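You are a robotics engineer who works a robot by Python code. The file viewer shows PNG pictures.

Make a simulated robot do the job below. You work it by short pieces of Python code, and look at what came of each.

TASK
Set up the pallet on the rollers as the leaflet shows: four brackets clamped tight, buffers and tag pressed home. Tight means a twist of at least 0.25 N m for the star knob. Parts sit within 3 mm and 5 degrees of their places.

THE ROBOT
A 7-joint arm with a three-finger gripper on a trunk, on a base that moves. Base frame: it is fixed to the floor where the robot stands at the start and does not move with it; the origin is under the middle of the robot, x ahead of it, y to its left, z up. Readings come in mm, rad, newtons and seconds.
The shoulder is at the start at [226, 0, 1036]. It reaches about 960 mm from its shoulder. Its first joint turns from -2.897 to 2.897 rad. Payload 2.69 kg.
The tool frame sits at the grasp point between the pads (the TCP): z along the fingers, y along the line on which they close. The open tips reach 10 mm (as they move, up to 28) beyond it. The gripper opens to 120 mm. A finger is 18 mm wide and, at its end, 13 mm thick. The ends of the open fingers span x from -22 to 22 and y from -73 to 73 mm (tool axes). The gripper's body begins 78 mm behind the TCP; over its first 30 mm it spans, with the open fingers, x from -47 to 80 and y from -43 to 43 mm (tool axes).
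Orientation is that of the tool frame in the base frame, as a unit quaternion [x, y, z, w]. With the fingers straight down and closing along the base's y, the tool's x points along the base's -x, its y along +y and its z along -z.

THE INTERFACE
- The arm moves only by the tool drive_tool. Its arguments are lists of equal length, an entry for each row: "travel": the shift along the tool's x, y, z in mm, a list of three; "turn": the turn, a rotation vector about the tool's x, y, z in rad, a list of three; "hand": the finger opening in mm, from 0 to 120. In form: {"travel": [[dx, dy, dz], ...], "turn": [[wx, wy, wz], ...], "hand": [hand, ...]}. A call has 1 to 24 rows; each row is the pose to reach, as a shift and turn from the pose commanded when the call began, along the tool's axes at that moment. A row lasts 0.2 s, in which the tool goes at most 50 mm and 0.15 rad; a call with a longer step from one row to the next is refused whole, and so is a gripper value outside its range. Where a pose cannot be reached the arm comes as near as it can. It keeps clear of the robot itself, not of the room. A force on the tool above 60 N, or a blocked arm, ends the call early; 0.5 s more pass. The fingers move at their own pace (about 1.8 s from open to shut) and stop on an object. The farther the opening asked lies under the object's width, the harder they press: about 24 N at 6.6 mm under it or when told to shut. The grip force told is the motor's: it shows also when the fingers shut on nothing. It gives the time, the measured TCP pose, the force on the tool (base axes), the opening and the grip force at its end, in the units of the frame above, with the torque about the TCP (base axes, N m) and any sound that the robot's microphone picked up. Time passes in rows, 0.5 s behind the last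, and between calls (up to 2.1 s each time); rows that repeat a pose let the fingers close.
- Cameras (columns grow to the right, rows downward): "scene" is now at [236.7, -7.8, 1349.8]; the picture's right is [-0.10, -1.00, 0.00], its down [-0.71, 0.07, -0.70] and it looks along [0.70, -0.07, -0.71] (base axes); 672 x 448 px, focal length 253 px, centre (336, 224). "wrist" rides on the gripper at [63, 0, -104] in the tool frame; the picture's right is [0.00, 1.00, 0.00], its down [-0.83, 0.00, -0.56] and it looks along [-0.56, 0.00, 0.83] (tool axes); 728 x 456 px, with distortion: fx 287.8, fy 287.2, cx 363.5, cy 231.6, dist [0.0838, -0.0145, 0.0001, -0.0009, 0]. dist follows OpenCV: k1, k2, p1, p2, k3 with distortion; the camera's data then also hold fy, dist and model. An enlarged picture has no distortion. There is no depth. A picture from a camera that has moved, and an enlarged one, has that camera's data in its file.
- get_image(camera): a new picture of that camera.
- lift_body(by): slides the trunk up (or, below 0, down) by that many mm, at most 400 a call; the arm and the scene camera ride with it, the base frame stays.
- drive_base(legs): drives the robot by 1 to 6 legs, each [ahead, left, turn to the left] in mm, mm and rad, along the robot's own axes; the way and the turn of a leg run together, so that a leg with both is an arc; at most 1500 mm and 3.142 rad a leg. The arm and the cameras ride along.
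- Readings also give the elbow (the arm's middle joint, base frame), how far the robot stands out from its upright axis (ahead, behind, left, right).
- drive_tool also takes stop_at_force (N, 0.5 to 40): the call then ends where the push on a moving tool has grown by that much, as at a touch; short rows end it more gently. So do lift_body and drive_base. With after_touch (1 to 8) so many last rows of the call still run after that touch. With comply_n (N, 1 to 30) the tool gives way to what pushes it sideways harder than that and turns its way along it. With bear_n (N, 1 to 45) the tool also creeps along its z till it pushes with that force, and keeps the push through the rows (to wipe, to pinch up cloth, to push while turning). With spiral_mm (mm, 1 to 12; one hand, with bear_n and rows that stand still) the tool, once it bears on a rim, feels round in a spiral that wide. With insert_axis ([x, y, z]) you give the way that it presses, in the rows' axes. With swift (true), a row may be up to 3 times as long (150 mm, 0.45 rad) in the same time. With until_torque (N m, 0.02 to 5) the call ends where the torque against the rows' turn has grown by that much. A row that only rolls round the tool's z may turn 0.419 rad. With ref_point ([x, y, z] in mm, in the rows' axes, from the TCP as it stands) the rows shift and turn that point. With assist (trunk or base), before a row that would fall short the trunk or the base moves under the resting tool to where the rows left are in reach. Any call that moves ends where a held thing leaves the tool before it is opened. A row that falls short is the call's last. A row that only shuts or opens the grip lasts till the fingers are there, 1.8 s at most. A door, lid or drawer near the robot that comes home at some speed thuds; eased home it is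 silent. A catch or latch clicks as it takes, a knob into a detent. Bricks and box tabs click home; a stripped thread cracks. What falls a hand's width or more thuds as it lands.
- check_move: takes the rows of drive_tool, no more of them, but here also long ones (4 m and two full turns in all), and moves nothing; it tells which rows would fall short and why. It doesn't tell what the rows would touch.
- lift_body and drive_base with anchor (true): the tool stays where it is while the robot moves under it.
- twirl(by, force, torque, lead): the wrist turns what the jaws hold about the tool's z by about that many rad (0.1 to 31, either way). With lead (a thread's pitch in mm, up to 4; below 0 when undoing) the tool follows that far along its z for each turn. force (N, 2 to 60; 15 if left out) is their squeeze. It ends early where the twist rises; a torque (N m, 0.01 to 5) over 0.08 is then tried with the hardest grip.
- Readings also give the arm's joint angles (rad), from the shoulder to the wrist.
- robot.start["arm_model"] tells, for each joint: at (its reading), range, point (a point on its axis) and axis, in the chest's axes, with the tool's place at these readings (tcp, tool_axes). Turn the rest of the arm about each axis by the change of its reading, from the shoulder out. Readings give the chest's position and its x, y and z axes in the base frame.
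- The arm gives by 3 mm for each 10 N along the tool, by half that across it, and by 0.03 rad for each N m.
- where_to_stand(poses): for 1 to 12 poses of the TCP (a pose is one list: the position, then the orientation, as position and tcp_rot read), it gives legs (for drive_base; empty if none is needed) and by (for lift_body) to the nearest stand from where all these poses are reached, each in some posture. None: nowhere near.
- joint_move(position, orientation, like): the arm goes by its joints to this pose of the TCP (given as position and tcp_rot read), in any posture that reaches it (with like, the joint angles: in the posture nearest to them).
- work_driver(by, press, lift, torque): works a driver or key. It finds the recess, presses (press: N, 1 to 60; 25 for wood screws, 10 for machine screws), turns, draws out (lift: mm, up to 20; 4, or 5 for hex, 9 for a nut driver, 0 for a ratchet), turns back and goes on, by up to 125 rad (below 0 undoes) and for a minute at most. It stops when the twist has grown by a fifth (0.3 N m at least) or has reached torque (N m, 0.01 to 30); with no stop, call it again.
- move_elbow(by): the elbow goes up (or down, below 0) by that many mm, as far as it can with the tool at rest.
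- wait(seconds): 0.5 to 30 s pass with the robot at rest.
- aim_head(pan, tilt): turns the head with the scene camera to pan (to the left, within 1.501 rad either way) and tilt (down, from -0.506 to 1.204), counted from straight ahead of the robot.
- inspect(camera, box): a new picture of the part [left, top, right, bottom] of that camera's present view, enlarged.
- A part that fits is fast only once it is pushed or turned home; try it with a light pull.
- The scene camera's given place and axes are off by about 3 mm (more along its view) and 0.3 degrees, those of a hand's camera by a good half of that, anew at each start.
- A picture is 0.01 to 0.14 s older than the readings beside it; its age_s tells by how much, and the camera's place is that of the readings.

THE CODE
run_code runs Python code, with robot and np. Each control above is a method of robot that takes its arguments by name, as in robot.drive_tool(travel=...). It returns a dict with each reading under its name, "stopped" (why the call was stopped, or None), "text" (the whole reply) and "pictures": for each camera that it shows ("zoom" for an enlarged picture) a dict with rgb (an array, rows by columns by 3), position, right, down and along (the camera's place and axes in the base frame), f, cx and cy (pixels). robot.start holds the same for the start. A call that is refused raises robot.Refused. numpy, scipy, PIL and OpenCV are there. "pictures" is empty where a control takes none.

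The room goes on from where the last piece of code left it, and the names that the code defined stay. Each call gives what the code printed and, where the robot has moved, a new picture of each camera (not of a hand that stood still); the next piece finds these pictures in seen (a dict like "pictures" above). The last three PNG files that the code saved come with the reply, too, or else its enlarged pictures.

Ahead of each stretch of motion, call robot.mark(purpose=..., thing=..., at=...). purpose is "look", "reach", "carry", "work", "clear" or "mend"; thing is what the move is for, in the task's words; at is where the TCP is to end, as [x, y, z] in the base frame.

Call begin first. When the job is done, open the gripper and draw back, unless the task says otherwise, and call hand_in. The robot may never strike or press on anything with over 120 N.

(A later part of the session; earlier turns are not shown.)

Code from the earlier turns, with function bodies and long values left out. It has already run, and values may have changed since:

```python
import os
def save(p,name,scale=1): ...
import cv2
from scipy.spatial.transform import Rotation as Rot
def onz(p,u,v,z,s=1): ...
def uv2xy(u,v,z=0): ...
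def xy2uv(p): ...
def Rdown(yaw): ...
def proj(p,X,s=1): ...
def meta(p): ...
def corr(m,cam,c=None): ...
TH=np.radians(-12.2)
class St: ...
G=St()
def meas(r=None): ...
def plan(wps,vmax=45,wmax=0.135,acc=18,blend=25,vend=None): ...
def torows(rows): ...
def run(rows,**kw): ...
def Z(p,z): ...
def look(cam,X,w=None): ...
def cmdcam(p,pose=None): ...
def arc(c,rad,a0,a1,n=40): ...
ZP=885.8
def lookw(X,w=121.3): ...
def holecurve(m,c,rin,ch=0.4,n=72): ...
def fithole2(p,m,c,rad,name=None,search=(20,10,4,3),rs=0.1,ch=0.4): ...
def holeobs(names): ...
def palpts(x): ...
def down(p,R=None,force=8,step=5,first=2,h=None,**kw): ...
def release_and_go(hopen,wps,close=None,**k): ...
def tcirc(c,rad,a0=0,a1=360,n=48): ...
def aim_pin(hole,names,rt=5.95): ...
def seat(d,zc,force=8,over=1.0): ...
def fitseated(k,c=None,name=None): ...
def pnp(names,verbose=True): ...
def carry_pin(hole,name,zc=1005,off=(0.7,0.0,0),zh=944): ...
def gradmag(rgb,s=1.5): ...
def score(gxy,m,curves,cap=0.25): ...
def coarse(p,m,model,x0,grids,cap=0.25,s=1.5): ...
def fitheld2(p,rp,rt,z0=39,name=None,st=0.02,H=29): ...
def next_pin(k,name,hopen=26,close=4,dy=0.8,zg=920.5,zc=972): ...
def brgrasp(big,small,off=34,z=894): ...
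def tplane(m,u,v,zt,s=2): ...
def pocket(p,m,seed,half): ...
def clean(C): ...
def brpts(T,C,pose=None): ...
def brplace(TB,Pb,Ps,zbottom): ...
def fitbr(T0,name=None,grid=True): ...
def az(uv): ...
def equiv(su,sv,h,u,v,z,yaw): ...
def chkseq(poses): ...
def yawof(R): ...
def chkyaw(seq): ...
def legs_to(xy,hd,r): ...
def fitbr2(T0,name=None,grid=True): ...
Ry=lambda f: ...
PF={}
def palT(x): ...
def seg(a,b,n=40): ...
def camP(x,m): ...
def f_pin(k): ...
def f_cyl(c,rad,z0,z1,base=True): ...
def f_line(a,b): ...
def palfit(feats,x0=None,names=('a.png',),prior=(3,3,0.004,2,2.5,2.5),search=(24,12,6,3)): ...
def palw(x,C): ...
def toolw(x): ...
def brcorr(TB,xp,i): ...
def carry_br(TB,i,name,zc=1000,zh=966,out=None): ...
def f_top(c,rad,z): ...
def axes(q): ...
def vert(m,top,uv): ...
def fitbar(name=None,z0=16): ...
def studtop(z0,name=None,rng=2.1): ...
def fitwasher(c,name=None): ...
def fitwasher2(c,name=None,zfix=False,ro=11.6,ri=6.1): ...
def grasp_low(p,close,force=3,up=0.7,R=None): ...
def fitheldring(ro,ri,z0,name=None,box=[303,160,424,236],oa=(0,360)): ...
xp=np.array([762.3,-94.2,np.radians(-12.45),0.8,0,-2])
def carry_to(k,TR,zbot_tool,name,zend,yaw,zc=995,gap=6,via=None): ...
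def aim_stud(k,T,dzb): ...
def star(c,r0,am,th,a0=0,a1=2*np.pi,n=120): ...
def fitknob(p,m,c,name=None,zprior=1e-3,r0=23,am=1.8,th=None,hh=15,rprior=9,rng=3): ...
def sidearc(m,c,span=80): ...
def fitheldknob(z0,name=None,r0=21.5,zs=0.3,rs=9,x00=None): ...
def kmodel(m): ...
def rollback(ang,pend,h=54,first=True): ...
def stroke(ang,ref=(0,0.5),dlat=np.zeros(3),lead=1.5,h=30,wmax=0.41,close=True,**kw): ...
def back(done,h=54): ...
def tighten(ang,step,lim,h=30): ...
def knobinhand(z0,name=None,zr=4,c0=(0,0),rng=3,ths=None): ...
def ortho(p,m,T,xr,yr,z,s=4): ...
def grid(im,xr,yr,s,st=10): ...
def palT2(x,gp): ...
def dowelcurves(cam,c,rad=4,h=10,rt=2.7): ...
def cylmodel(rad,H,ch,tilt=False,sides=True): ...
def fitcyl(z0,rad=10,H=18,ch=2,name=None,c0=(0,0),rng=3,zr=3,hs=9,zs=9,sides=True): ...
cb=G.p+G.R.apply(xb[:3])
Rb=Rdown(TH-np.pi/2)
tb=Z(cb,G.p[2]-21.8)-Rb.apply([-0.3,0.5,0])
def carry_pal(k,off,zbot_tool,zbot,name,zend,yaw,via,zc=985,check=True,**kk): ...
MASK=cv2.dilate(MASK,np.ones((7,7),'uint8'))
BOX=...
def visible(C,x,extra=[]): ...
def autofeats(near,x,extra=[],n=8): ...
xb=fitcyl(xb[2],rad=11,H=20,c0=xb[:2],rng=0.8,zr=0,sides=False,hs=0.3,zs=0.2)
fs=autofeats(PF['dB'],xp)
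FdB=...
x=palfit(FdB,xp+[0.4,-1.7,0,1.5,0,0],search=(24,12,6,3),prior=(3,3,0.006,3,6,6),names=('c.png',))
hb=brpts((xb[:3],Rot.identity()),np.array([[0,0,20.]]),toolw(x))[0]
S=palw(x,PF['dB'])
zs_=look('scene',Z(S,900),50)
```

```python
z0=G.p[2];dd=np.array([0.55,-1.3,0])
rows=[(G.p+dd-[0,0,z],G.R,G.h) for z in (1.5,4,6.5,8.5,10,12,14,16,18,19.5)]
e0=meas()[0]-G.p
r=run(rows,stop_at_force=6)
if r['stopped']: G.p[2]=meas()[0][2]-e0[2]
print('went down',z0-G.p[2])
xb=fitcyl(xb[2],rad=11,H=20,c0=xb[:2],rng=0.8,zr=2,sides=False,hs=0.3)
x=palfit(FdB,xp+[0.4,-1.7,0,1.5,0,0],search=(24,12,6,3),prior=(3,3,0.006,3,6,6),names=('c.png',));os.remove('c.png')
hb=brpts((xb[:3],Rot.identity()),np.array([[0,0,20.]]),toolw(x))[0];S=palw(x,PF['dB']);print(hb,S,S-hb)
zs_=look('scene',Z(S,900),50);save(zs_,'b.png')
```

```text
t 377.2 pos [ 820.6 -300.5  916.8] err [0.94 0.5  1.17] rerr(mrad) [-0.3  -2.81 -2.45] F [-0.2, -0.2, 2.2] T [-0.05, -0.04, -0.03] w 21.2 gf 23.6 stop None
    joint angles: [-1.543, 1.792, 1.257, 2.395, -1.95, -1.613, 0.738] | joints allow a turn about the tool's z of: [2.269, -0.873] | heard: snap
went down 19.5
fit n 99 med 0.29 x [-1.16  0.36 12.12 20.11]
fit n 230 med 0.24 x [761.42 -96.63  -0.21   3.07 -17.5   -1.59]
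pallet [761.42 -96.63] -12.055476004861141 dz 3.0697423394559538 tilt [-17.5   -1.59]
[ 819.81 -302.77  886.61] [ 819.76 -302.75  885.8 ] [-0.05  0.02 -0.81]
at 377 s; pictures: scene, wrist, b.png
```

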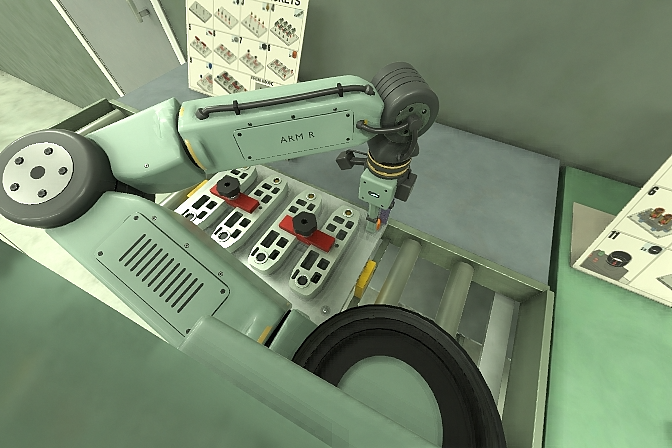

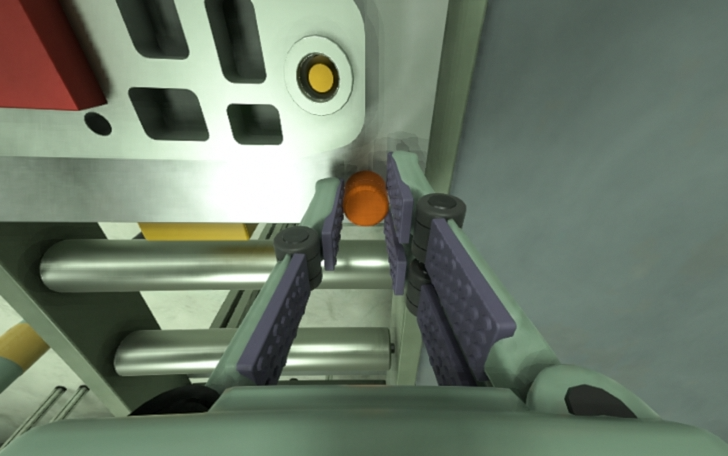

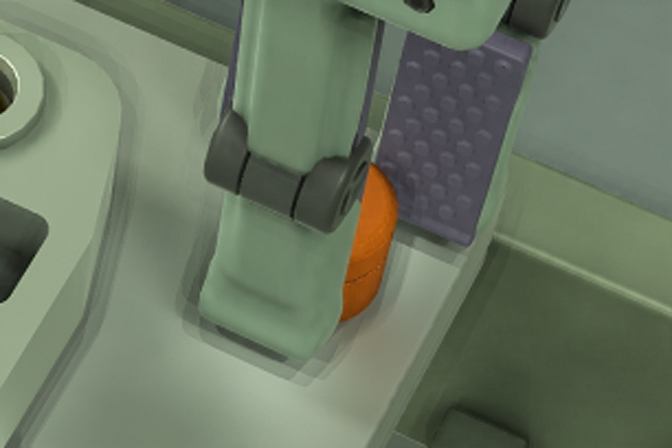

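```python
robot.mark(purpose='work',thing='first orange buffer',at=list(G.p-[0,0,1]))
zA=G.p[2]
rows=[(G.p-[0,0,z],G.R,G.h) for z in (1,2,3,4,4)]
r=run(rows)
xb=fitcyl(xb[2],rad=11,H=20,c0=xb[:2],rng=0.8,zr=2,sides=False,hs=0.3)
x=palfit(FdB,x,search=(24,12,6,3),prior=(3,3,0.006,3,6,6),names=('c.png',));os.remove('c.png')
hb=brpts((xb[:3],Rot.identity()),np.array([[0,0,20.]]),toolw(x))[0];S=palw(x,PF['dB']);print(hb,S,S-hb)
```

```text
t 378.3 pos [ 820.8 -300.1  916.7] err [1.14 0.9  5.07] rerr(mrad) [-1.56 -1.26 -2.45] F [-3.2, 0.6, 11.1] T [-0.05, 0.01, 0.0] w 21.2 gf 24.0 stop None
    joint angles: [-1.543, 1.791, 1.26, 2.393, -1.948, -1.614, 0.74] | joints allow a turn about the tool's z of: [2.269, -1.047]
fit n 98 med 0.29 x [-1.14  0.34 12.08 20.09]
fit n 230 med 0.26 x [761.42 -96.64  -0.21   7.02 -17.78  -1.05]
pallet [761.42 -96.64] -12.061349885408319 dz 7.021155259384579 tilt [-17.78  -1.05]
[ 819.78 -302.76  886.6 ] [ 819.73 -302.78  885.8 ] [-0.05 -0.02 -0.8 ]
at 378 s; pictures: scene, wrist, 672_zoom.png, 673_zoom.png, 674_zoom.png
```

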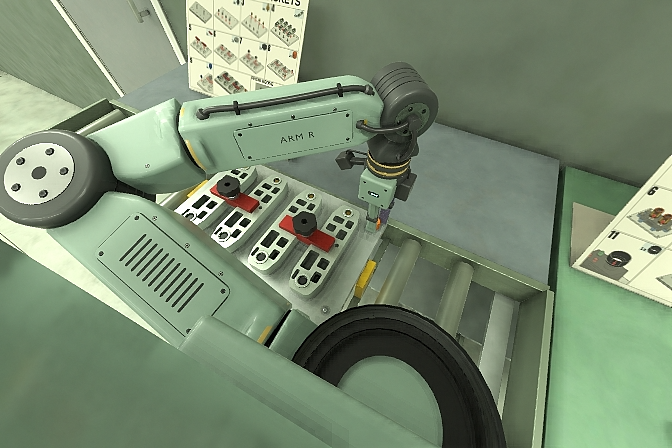

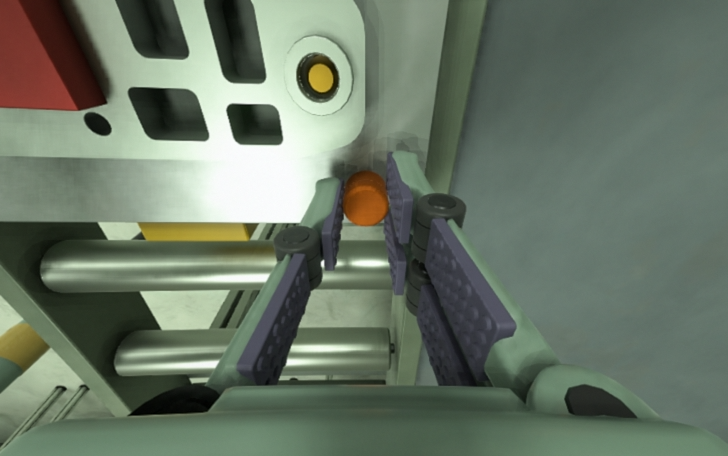

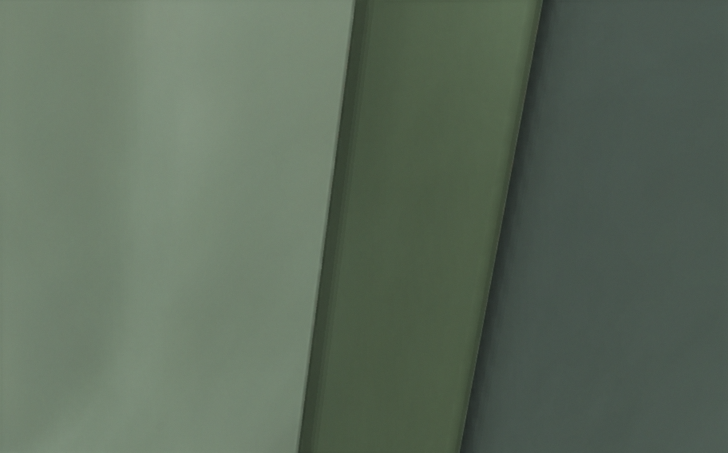

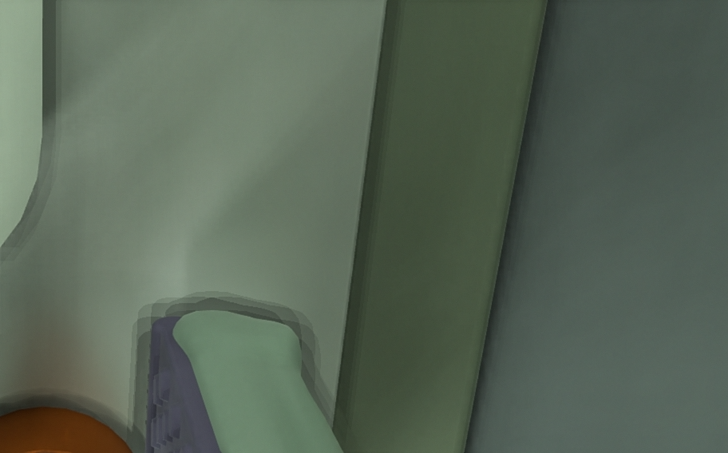

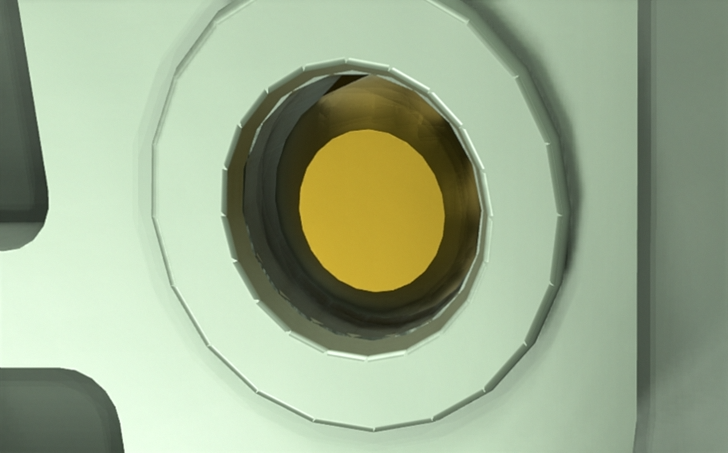

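```python
rows=[(G.p+[-0.3,0,z],G.R,G.h) for z in (2.5,5,6.6,6.6)]
r=run(rows)
xb=fitcyl(xb[2],rad=11,H=20,c0=xb[:2],rng=0.8,zr=2,sides=False,hs=0.3)
x=palfit(FdB,x-[0,0,0,6.6,0,0],search=(24,12,6,3),prior=(3,3,0.006,3,6,6),names=('c.png',));os.remove('c.png')
hb=brpts((xb[:3],Rot.identity()),np.array([[0,0,20.]]),toolw(x))[0];S=palw(x,PF['dB']);print(hb,S,S-hb)
zs_=look('scene',Z(S,900),50);save(zs_,'b.png')
```

```text
t 379.2 pos [ 820.7 -300.   916.7] err [ 1.34  1.   -1.53] rerr(mrad) [-1.56 -1.26 -2.45] F [0.2, -0.2, -6.7] T [-0.04, -0.1, 0.02] w 21.2 gf 23.5 stop None
    joint angles: [-1.545, 1.791, 1.255, 2.395, -1.95, -1.616, 0.738] | joints allow a turn about the tool's z of: [2.269, -0.873]
fit n 99 med 0.36 x [-1.17  0.35 12.14 20.15]
fit n 230 med 0.27 x [761.24 -96.6   -0.21   0.42 -17.54  -1.93]
pallet [761.24 -96.6 ] -12.08964616867935 dz 0.42444135429697777 tilt [-17.54  -1.93]
[ 819.51 -302.79  886.55] [ 819.46 -302.76  885.8 ] [-0.06  0.02 -0.75]
at 379 s; pictures: scene, wrist, b.png
```

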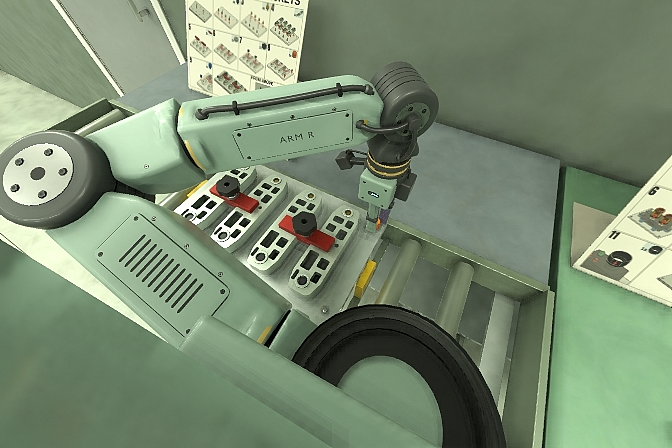

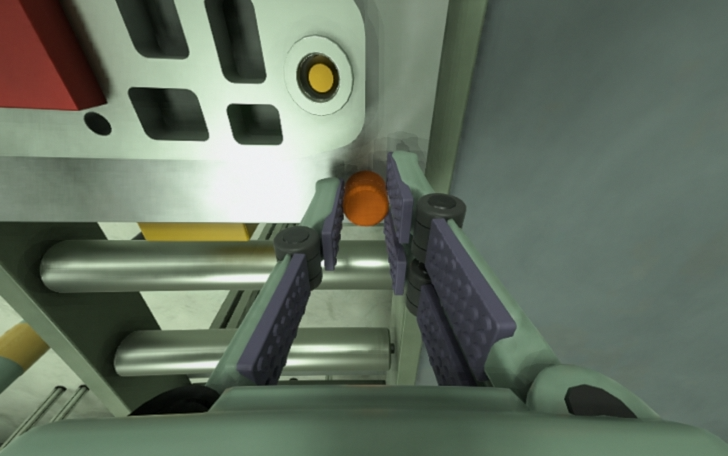

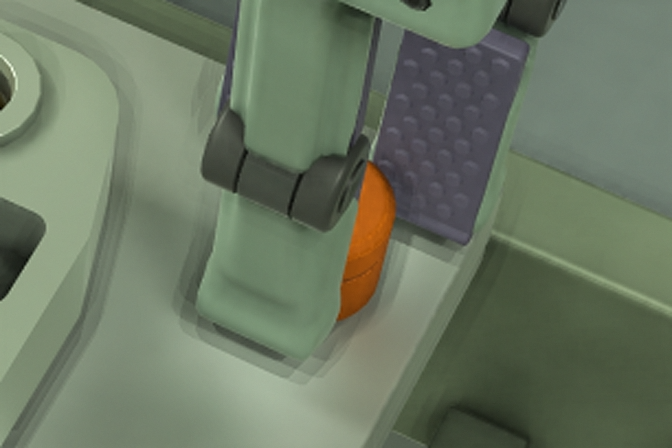

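```python
cp=np.array(G.r['chest position']);ax=np.array(G.r['chest axes']);sh=cp+100*ax[0];h0=np.arctan2(ax[0][1],ax[0][0]);print(sh,xy2uv(sh),h0,G.r['robot x, y, heading'])
def eq(su,sv,h,X,yaw):
    s=uv2xy(su,sv);d=Rot.from_euler('z',h0-h).apply(Z(X-s,0));return Z(sh+d,X[2]),yaw+h0-h
dFw=palw(xp,PF['dF']);tgw=palw(xp,PF['tag']);O1=np.array([1019.8,198.5,883.7]);TG=np.array([991.8,-25.9,894.5])
y1=TH-np.radians(68);y2=TH-np.radians(115)
for su,sv,h in [(425,50,h0),(425,50,TH+0.15)]:
    seq=[(Z(G.p,1015),yawof(G.R))]+[eq(su,sv,h,X,y) for X,y in [(Z(O1,975),y1),(Z(O1,895),y1),(Z(O1,990),y1),(Z(dFw,1005),y2),(Z(dFw,912),y2),(Z(dFw,1005),y2),(Z(TG,990),y1),(Z(TG,908),y1),(Z(TG,980),y1),(Z(tgw,980),y1),(Z(tgw,910),y1)]]
    print(su,sv,h,chkyaw(seq))
z=look('scene',O1,70);save(z,'a.png',2)
```

```text
[ 518.03 -341.92 1033.96] [ 578.59 -224.73] -0.15280139305198562 [292.7, -302.1, -0.161]
425 50 -0.15280139305198562 every row is in reach
425 50 -0.0629301687433082 every row is in reach
at 379 s; pictures: scene, wrist, a.png
```

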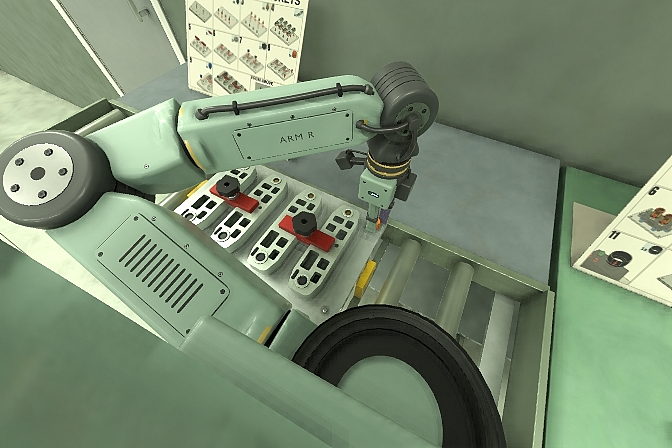

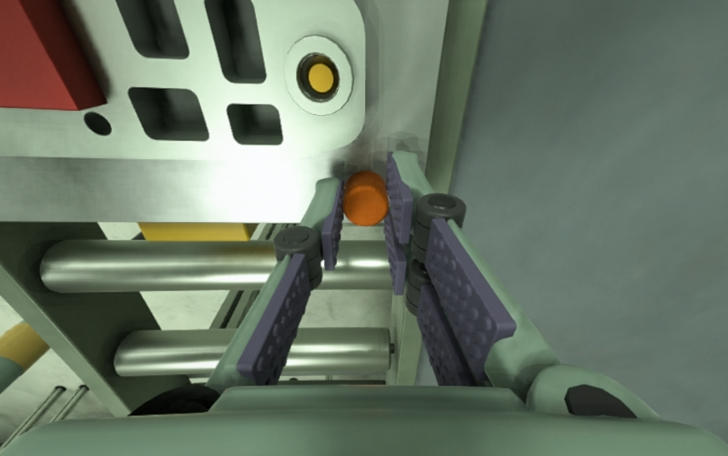

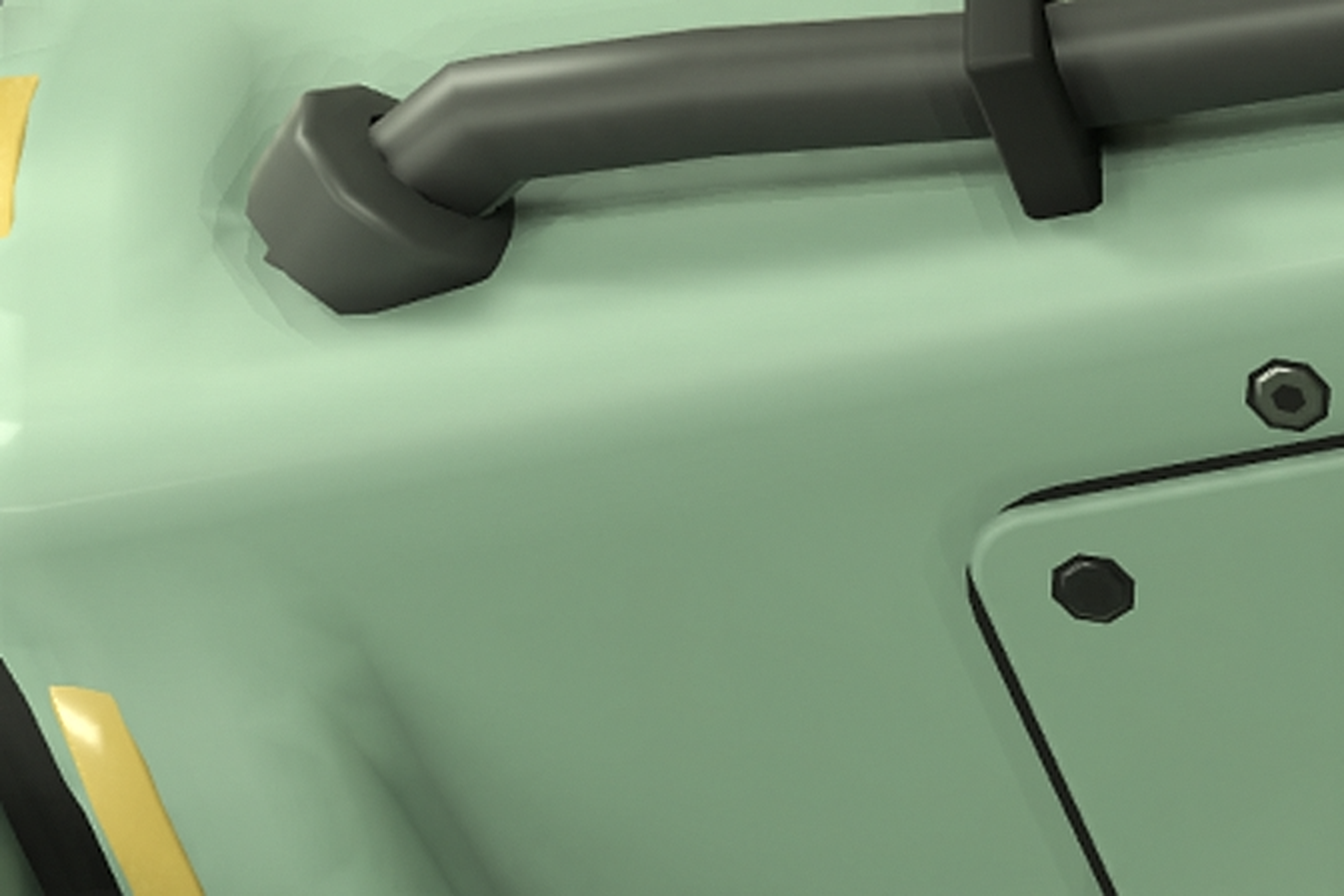

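```python
pe=Z(G.p,1014)+uv2xy(25,10)
robot.mark(purpose='clear',thing='first orange buffer',at=list(pe))
r=release_and_go(42,[(Z(G.p,965),None,None),(pe,Rdown(y1),None)],blend=22,acc=16,vmax=46)
pB,RB=meas();eB=pB-G.p;rB=r;RcB=G.R
D=Rot.from_euler('z',-h0).apply(uv2xy(425,50)-Z(sh,0));print(D)
robot.mark(purpose='reach',thing='second orange buffer',at=list(Z(O1,896)))
r=robot.drive_base(legs=[[float(D[0]),float(D[1]),0.0]]);print(r['text'])
```

```text
t 381.9 pos [ 846.7 -293.8 1016.4] err [0.8  2.71 2.4 ] rerr(mrad) [-2.82 -0.24 -4.06] F [0.3, 0.4, 0.0] T [0.03, 0.04, -0.01] w 42.1 gf 0.1 stop None
    joint angles: [-1.524, 1.951, 1.101, 2.175, -2.154, -1.705, 0.466] | joints allow a turn about the tool's z of: [2.618, 0.0]
[-136.8   283.46    0.  ]
clock: 385.1
position: [751.5, 2.2, 1016.0]
tcp_rot: [0.645, 0.764, -0.001, 0.001]
force: [-1.1, 0.1, 0.2]
torque: [-0.05, -0.03, -0.01]
width: 42.1
finger_force: 0.2
joint angles: [-1.492, 1.895, 1.077, 2.173, -2.128, -1.759, 0.433]
elbow: [528.2, 270.3, 1164.1]
trunk travel left (down, up): [-611.0, 2.0]
robot x, y, heading: [197.9, -13.9, -0.154]
stands out: [595.0, 306.0, 408.0, 306.0]
chest position: [322.9, -31.4, 1034.1]
chest axes: [[0.9888, -0.1494, 0.0007], [0.1494, 0.9888, -0.0005], [-0.0006, 0.0006, 1.0]]
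head pan, tilt: [0.45, 0.977]
at 385 s; pictures: scene, wrist
```

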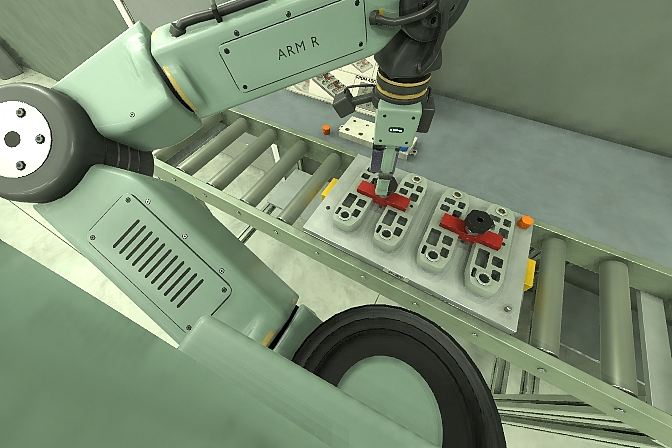

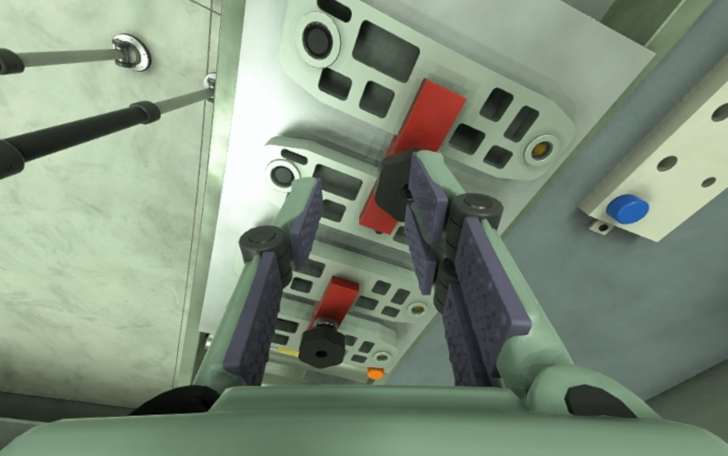

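```python
G.r=r;pm,Rm=meas();G.p=pm-[0.5,1.0,0.8];G.R=Rdown(yawof(Rm)+0.002);print(G.p,np.degrees(yawof(G.R)),np.degrees(y1))
FN=[f_top(PF['F1'],5.95,29),f_top(PF['B1'],3.95,29),f_top(PF['F2'],5.95,29),f_line([-130,60,0],[-130,130,0]),f_line([-130,-150,0],[-130,-60,0]),f_line([130,150,0],[130,205,0]),f_line([80,210,0],[125,210,0]),f_top(PF['B3'],3.95,29)]
x=palfit(FN,xp,search=(36,24,12,6,3),prior=(9,9,0.02,3,6,6),names=('c.png',))
z=look('scene',O1,60);save(z,'a.png',1);zo1=z
zt=lookw(TG-[0,0,8]);save(zt,'b.png')
```

```text
[ 751.     1.2 1015.2] -80.23023605661793 -80.20000000000002
fit n 322 med 0.57 x [761.91 -94.4   -0.21   2.73   1.48  -2.29]
pallet [761.91 -94.4 ] -12.251947100907769 dz 2.730653860307969 tilt [ 1.48 -2.29]
at 385 s; pictures: c.png, a.png, b.png
```

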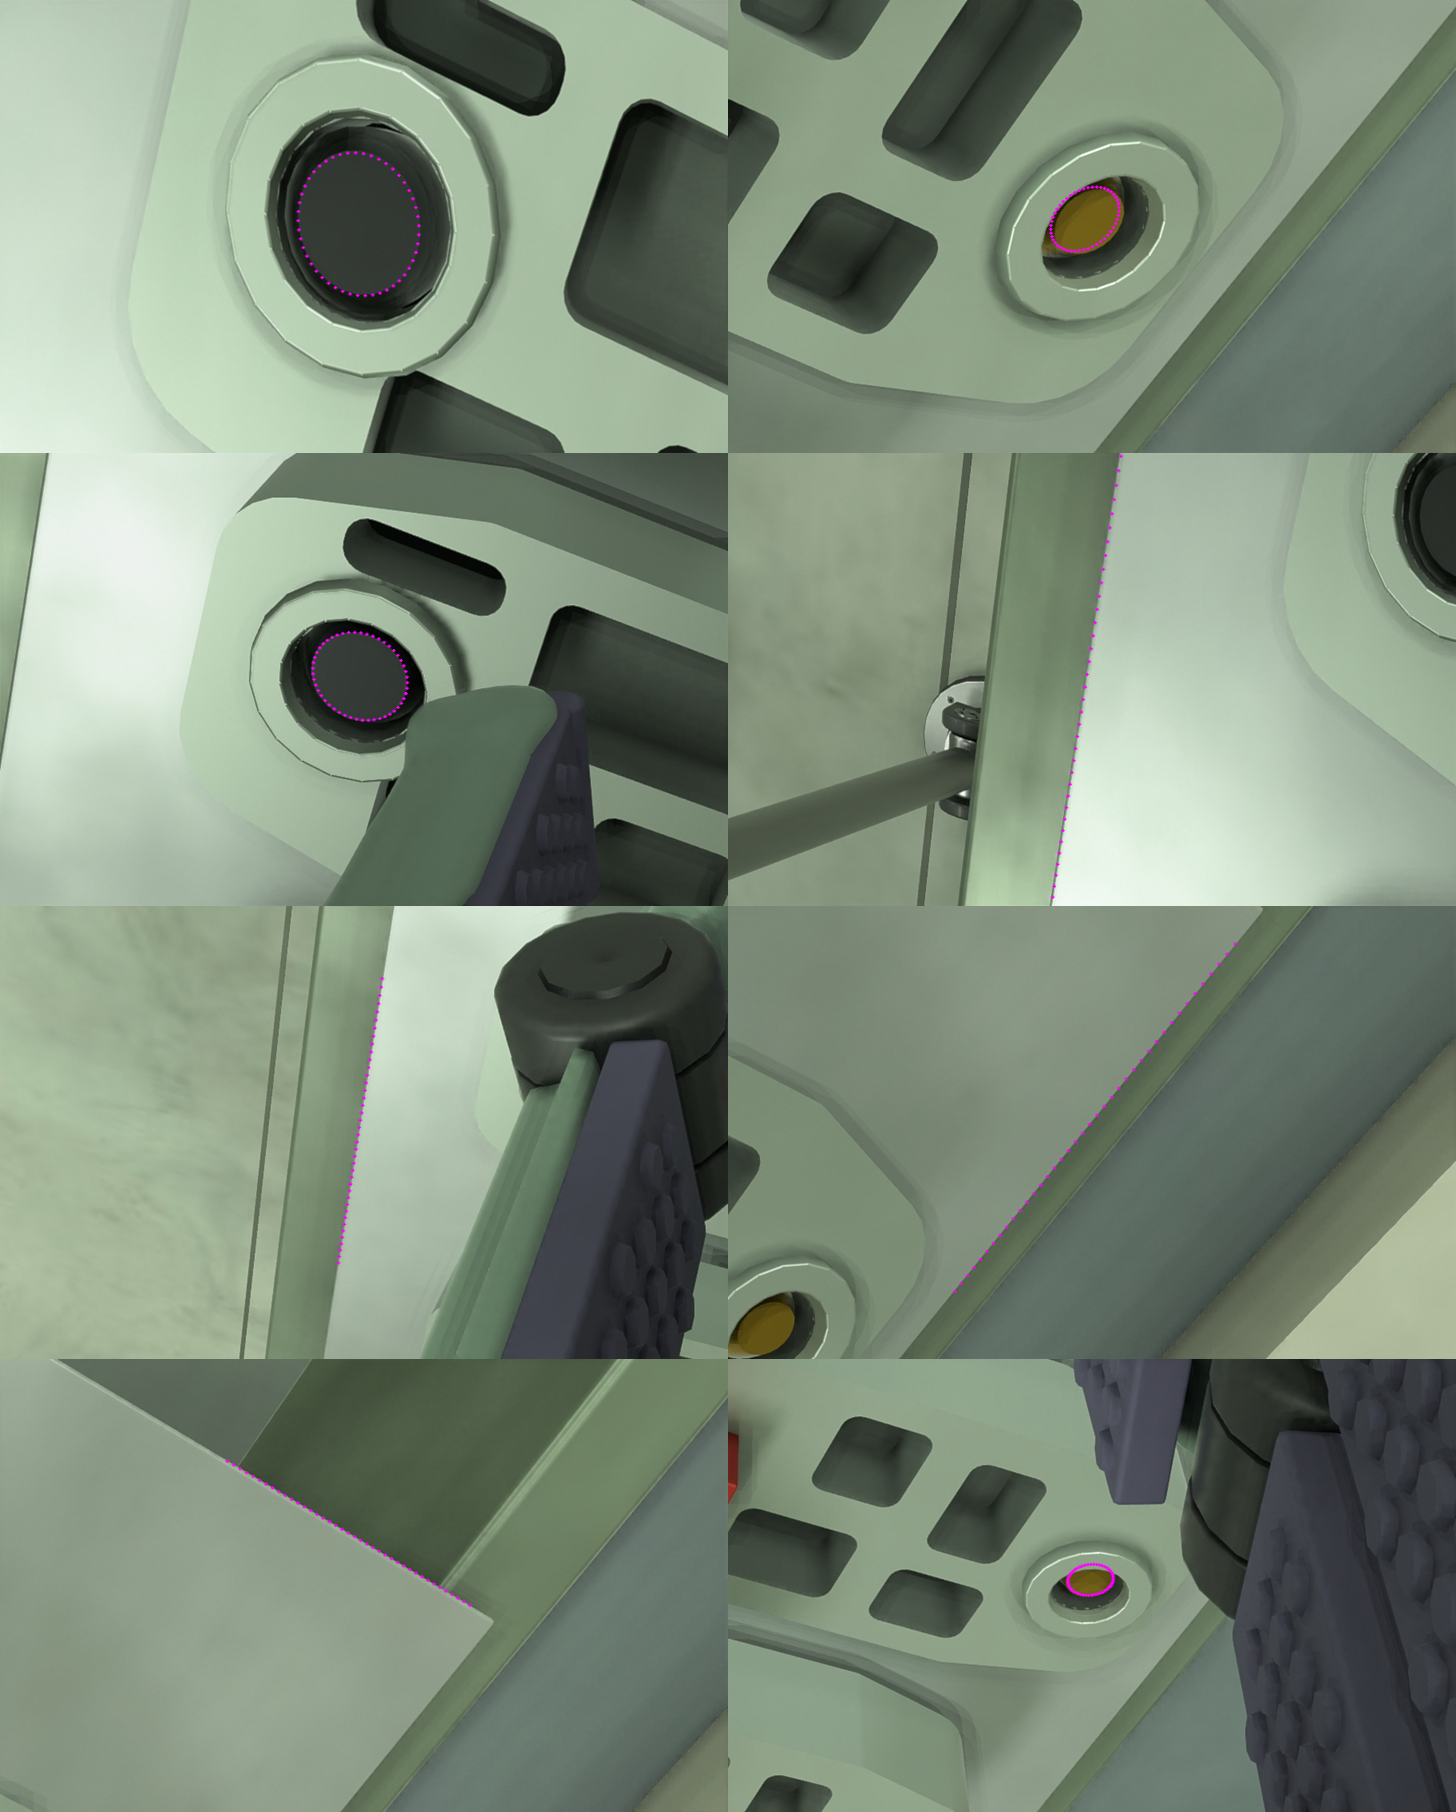

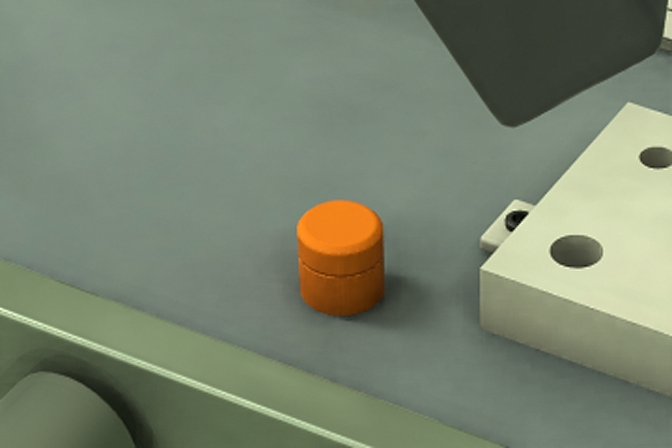

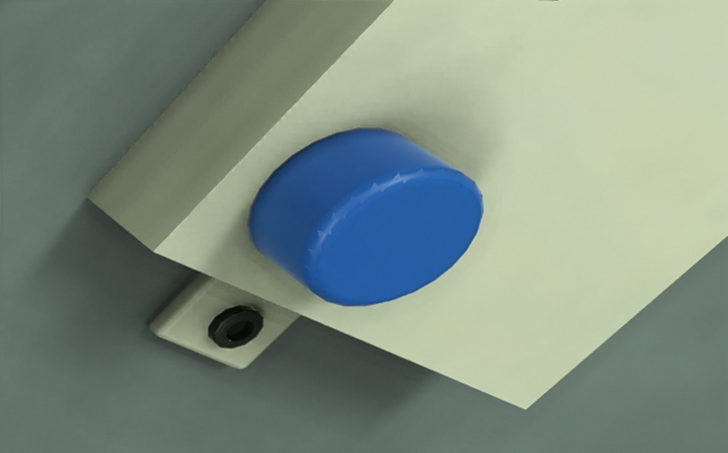

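```python
G.p[2]+=1.5
c=onz(corr(meta(zo1),'s'),340,224,883.7);print(c,O1)
O1=Z((c+O1)/2,883.7)
Rb=Rdown(y1);tb=Z(O1,921)-Rb.apply([0,0.4,0])
wps=[(Z(tb,975)+uv2xy(-15,-10),Rb,42),(tb,None,None)]
rows=plan(wps,blend=28,acc=16,vend=7,vmax=46)
t=robot.check_move(**torows(rows))['text'];print(len(rows),t);assert t.startswith('every')
r=run(rows)
xb=fitcyl(38,rad=11,H=20,name='a.png',rng=4,hs=0.3);cb=G.p+G.R.apply(xb[:3]);print(cb)
```

```text
[1018.09  198.32  883.7 ] [1019.8  198.5  883.7]
11 every row is in reach
t 387.9 pos [1020.6  198.4  920.3] err [ 2.05  0.06 -0.7 ] rerr(mrad) [-1.53  1.29 -2.53] F [0.3, -0.4, 0.1] T [0.03, 0.02, 0.03] w 42.1 gf 0.1 stop None
    joint angles: [-1.08, 1.737, 1.484, 1.061, -1.677, -1.728, 1.255] | joints allow a turn about the tool's z of: [1.745, -4.189]
fit n 125 med 0.25 x [ 1.41 -0.05 38.32 20.42]
[1018.26  199.72  882.68]
at 388 s; pictures: scene, wrist, a.png
```

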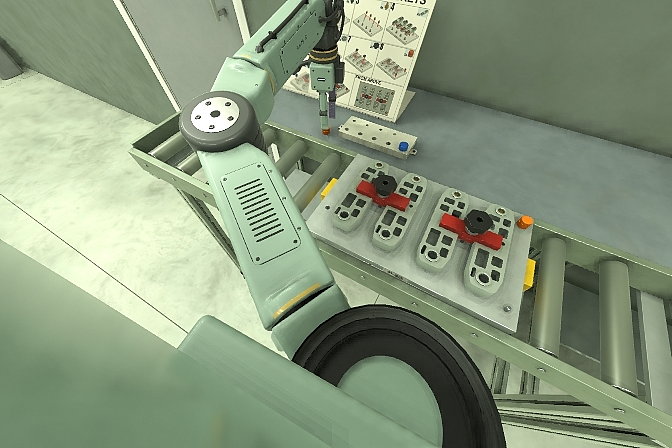

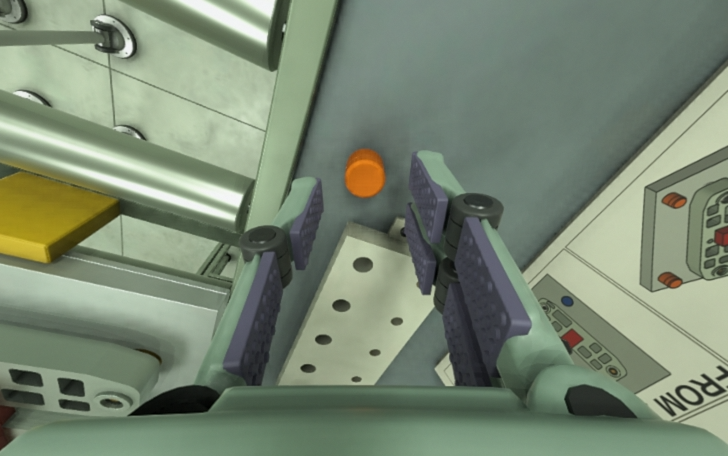

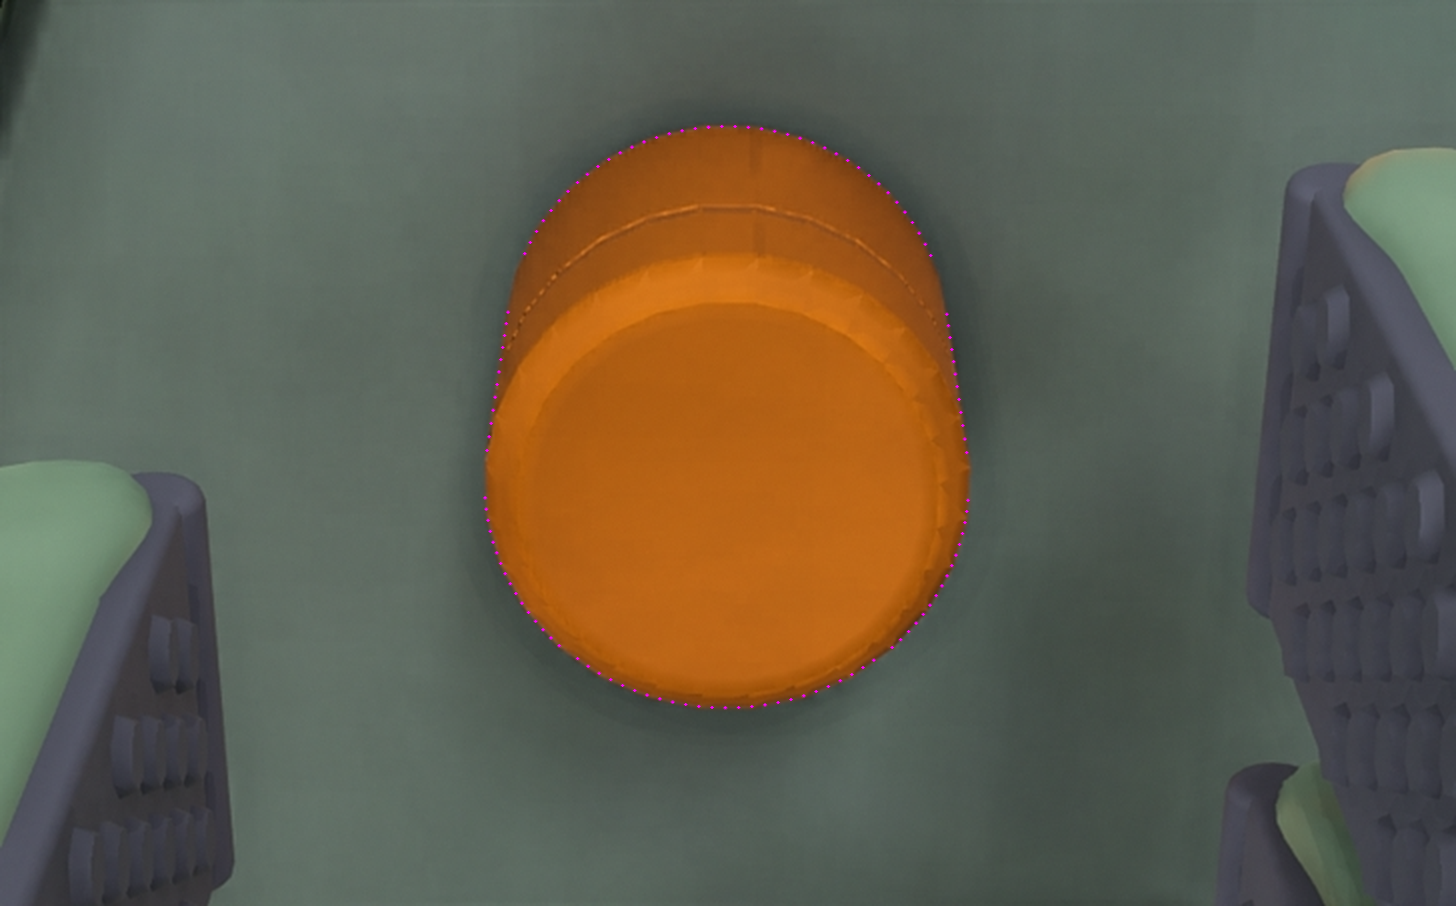

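```python
m=cmdcam(seen['wrist'])
Q=[G.R.inv().apply(onz(m,u,v,z)-cb) for u,v,z in [(349,223,880.5),(400,241,880.5),(396,217,866),(388,232,866)]];print(np.array(Q))
assert min(-q[0] for q in Q[:2])>27
tb=Z(cb,G.p[2]-(xb[2]+20-32.8))-G.R.apply([0,0.4,0])
r=grasp_low(tb,10,up=0)
xb=fitcyl(12.5,rad=11,H=20,name='a.png',c0=(0,0.4),rng=2,sides=False,hs=0.3)
```

```text
[[-28.05  -9.39   2.18]
 [-41.08  22.07   2.18]
 [-32.29  20.29  16.68]
 [-44.02  15.7   16.68]]
t 391.1 pos [1018.8  200.2  894.7] err [ 0.93  0.54 -0.78] rerr(mrad) [-1.53  1.29 -2.53] F [0.1, 0.8, 0.4] T [-0.01, 0.0, -0.02] w 21.1 gf 24.0 stop None
    mean force: [0.19, -0.07, 0.08] | joint angles: [-1.093, 1.696, 1.492, 1.089, -1.648, -1.698, 1.246] | joints allow a turn about the tool's z of: [1.745, -4.189]
fit n 99 med 0.25 x [ 0.5   0.39 11.8  20.31]
at 391 s; pictures: scene, wrist, a.png
```

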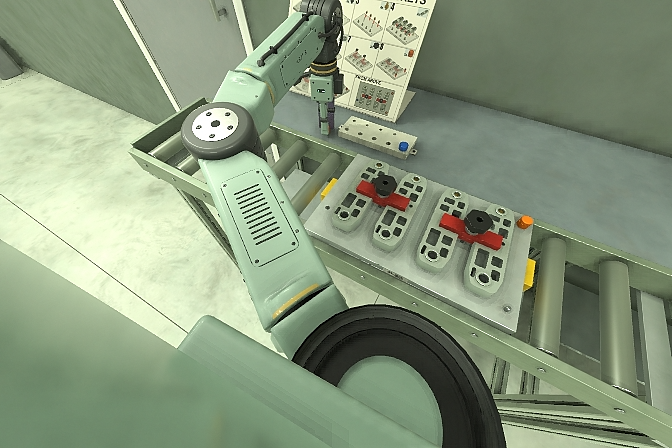

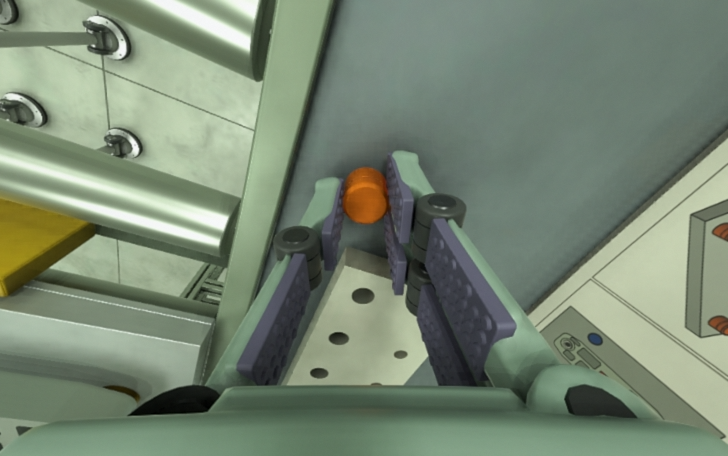

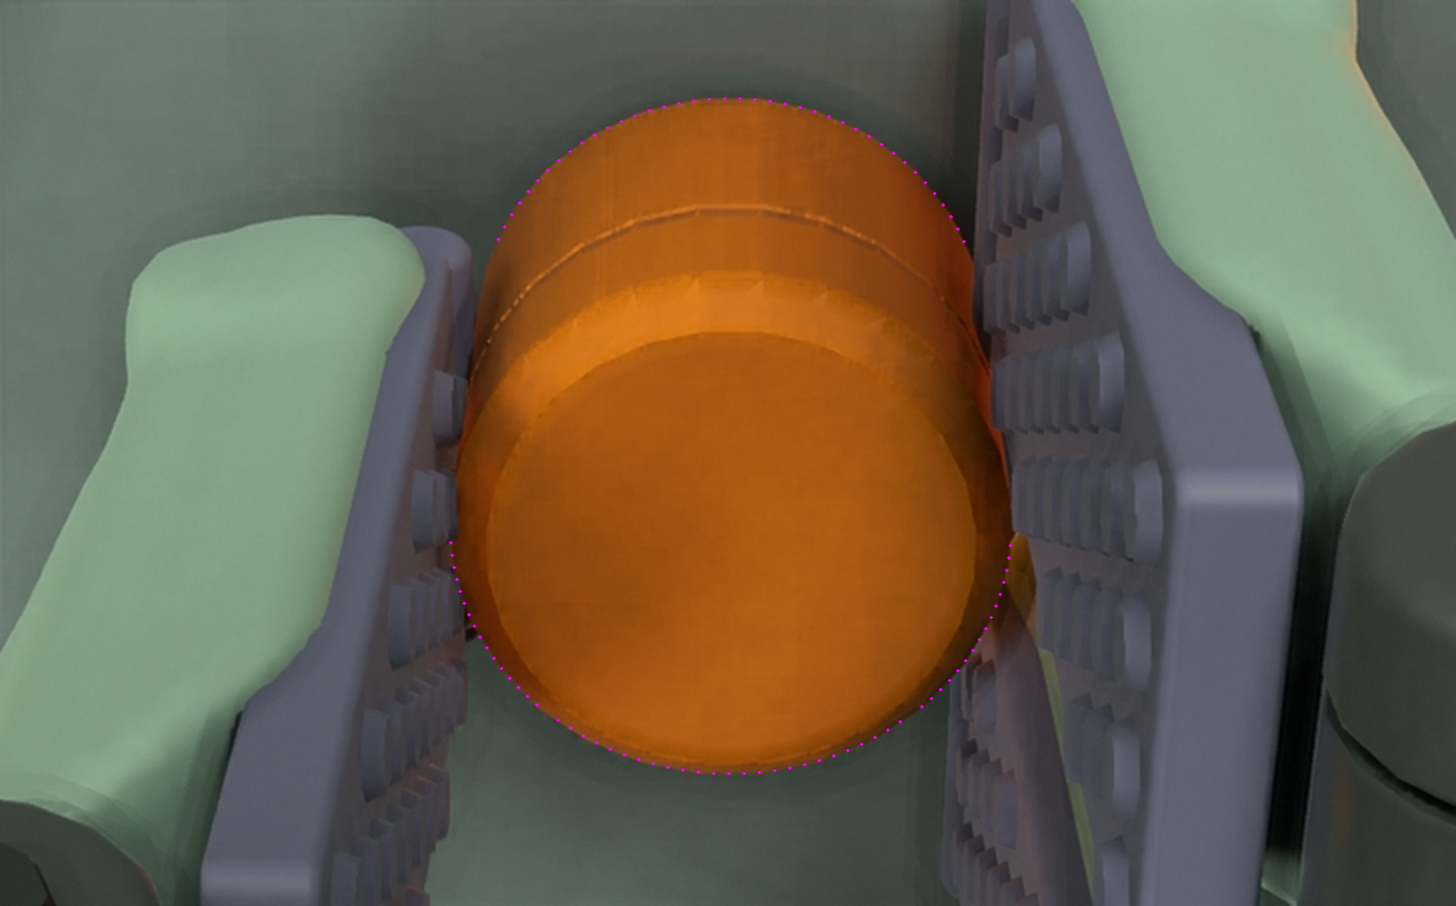

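```python
xp=np.array([762.0,-94.6,np.radians(-12.25),1.0,0,-1])
via=[(Z(G.p,955),None,None),(uv2xy(890,295,1014),Rdown(y1-0.15),None)]
r=carry_pal('dF',xb[:2],xb[2]+20,18,'second orange buffer',ZP+xb[2]+20,y2,via,zc=1012,acc=14,vmax=46)
xb=fitcyl(xb[2],rad=11,H=20,c0=xb[:2],rng=0.8,zr=0,sides=False,hs=0.3,zs=0.2)
FdF=[f_top(PF['F4'],5.95,29),f_line([-130,-110,0],[-130,-145,0]),f_line([-130,-150,0],[-130,-170,0]),f_line([-62,-210,0],[-35,-210,0]),f_line([35,-210,0],[90,-210,0]),f_line([-25,-210,0],[20,-210,0])]
x=palfit(FdF,xp,search=(36,24,12,6,3),prior=(6,6,0.006,6,6,6),names=('c.png',))
hb=brpts((xb[:3],Rot.identity()),np.array([[0,0,20.]]),toolw(x))[0];S=palw(x,PF['dF']);print(hb,S,S-hb)
zs_=look('scene',Z(S,900),60);save(zs_,'b.png',2)
```

```text
20 every row is in reach
t 395.5 pos [ 624.4 -258.2  935.2] err [ 1.02  0.41 -0.4 ] rerr(mrad) [-1.79 -0.89 -1.39] F [0.4, -0.2, -0.1] T [0.01, 0.02, -0.02] w 21.1 gf 24.0 stop None
    joint angles: [-0.642, 1.866, 1.203, 2.417, -2.035, -1.58, 0.237] | joints allow a turn about the tool's z of: [2.793, -3.316]
fit n 98 med 0.25 x [ 0.41  0.4  11.8  20.32]
fit n 205 med 0.27 x [766.3  -97.61  -0.23  -1.06 -52.33  -9.54]
pallet [766.3  -97.61] -12.895085842766221 dz -1.0645042183629558 tilt [-52.33  -9.54]
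[ 624.25 -260.18  902.78] [ 626.46 -259.89  885.8 ] [  2.2    0.29 -16.98]
at 395 s; pictures: scene, wrist, c.png, b.png
```

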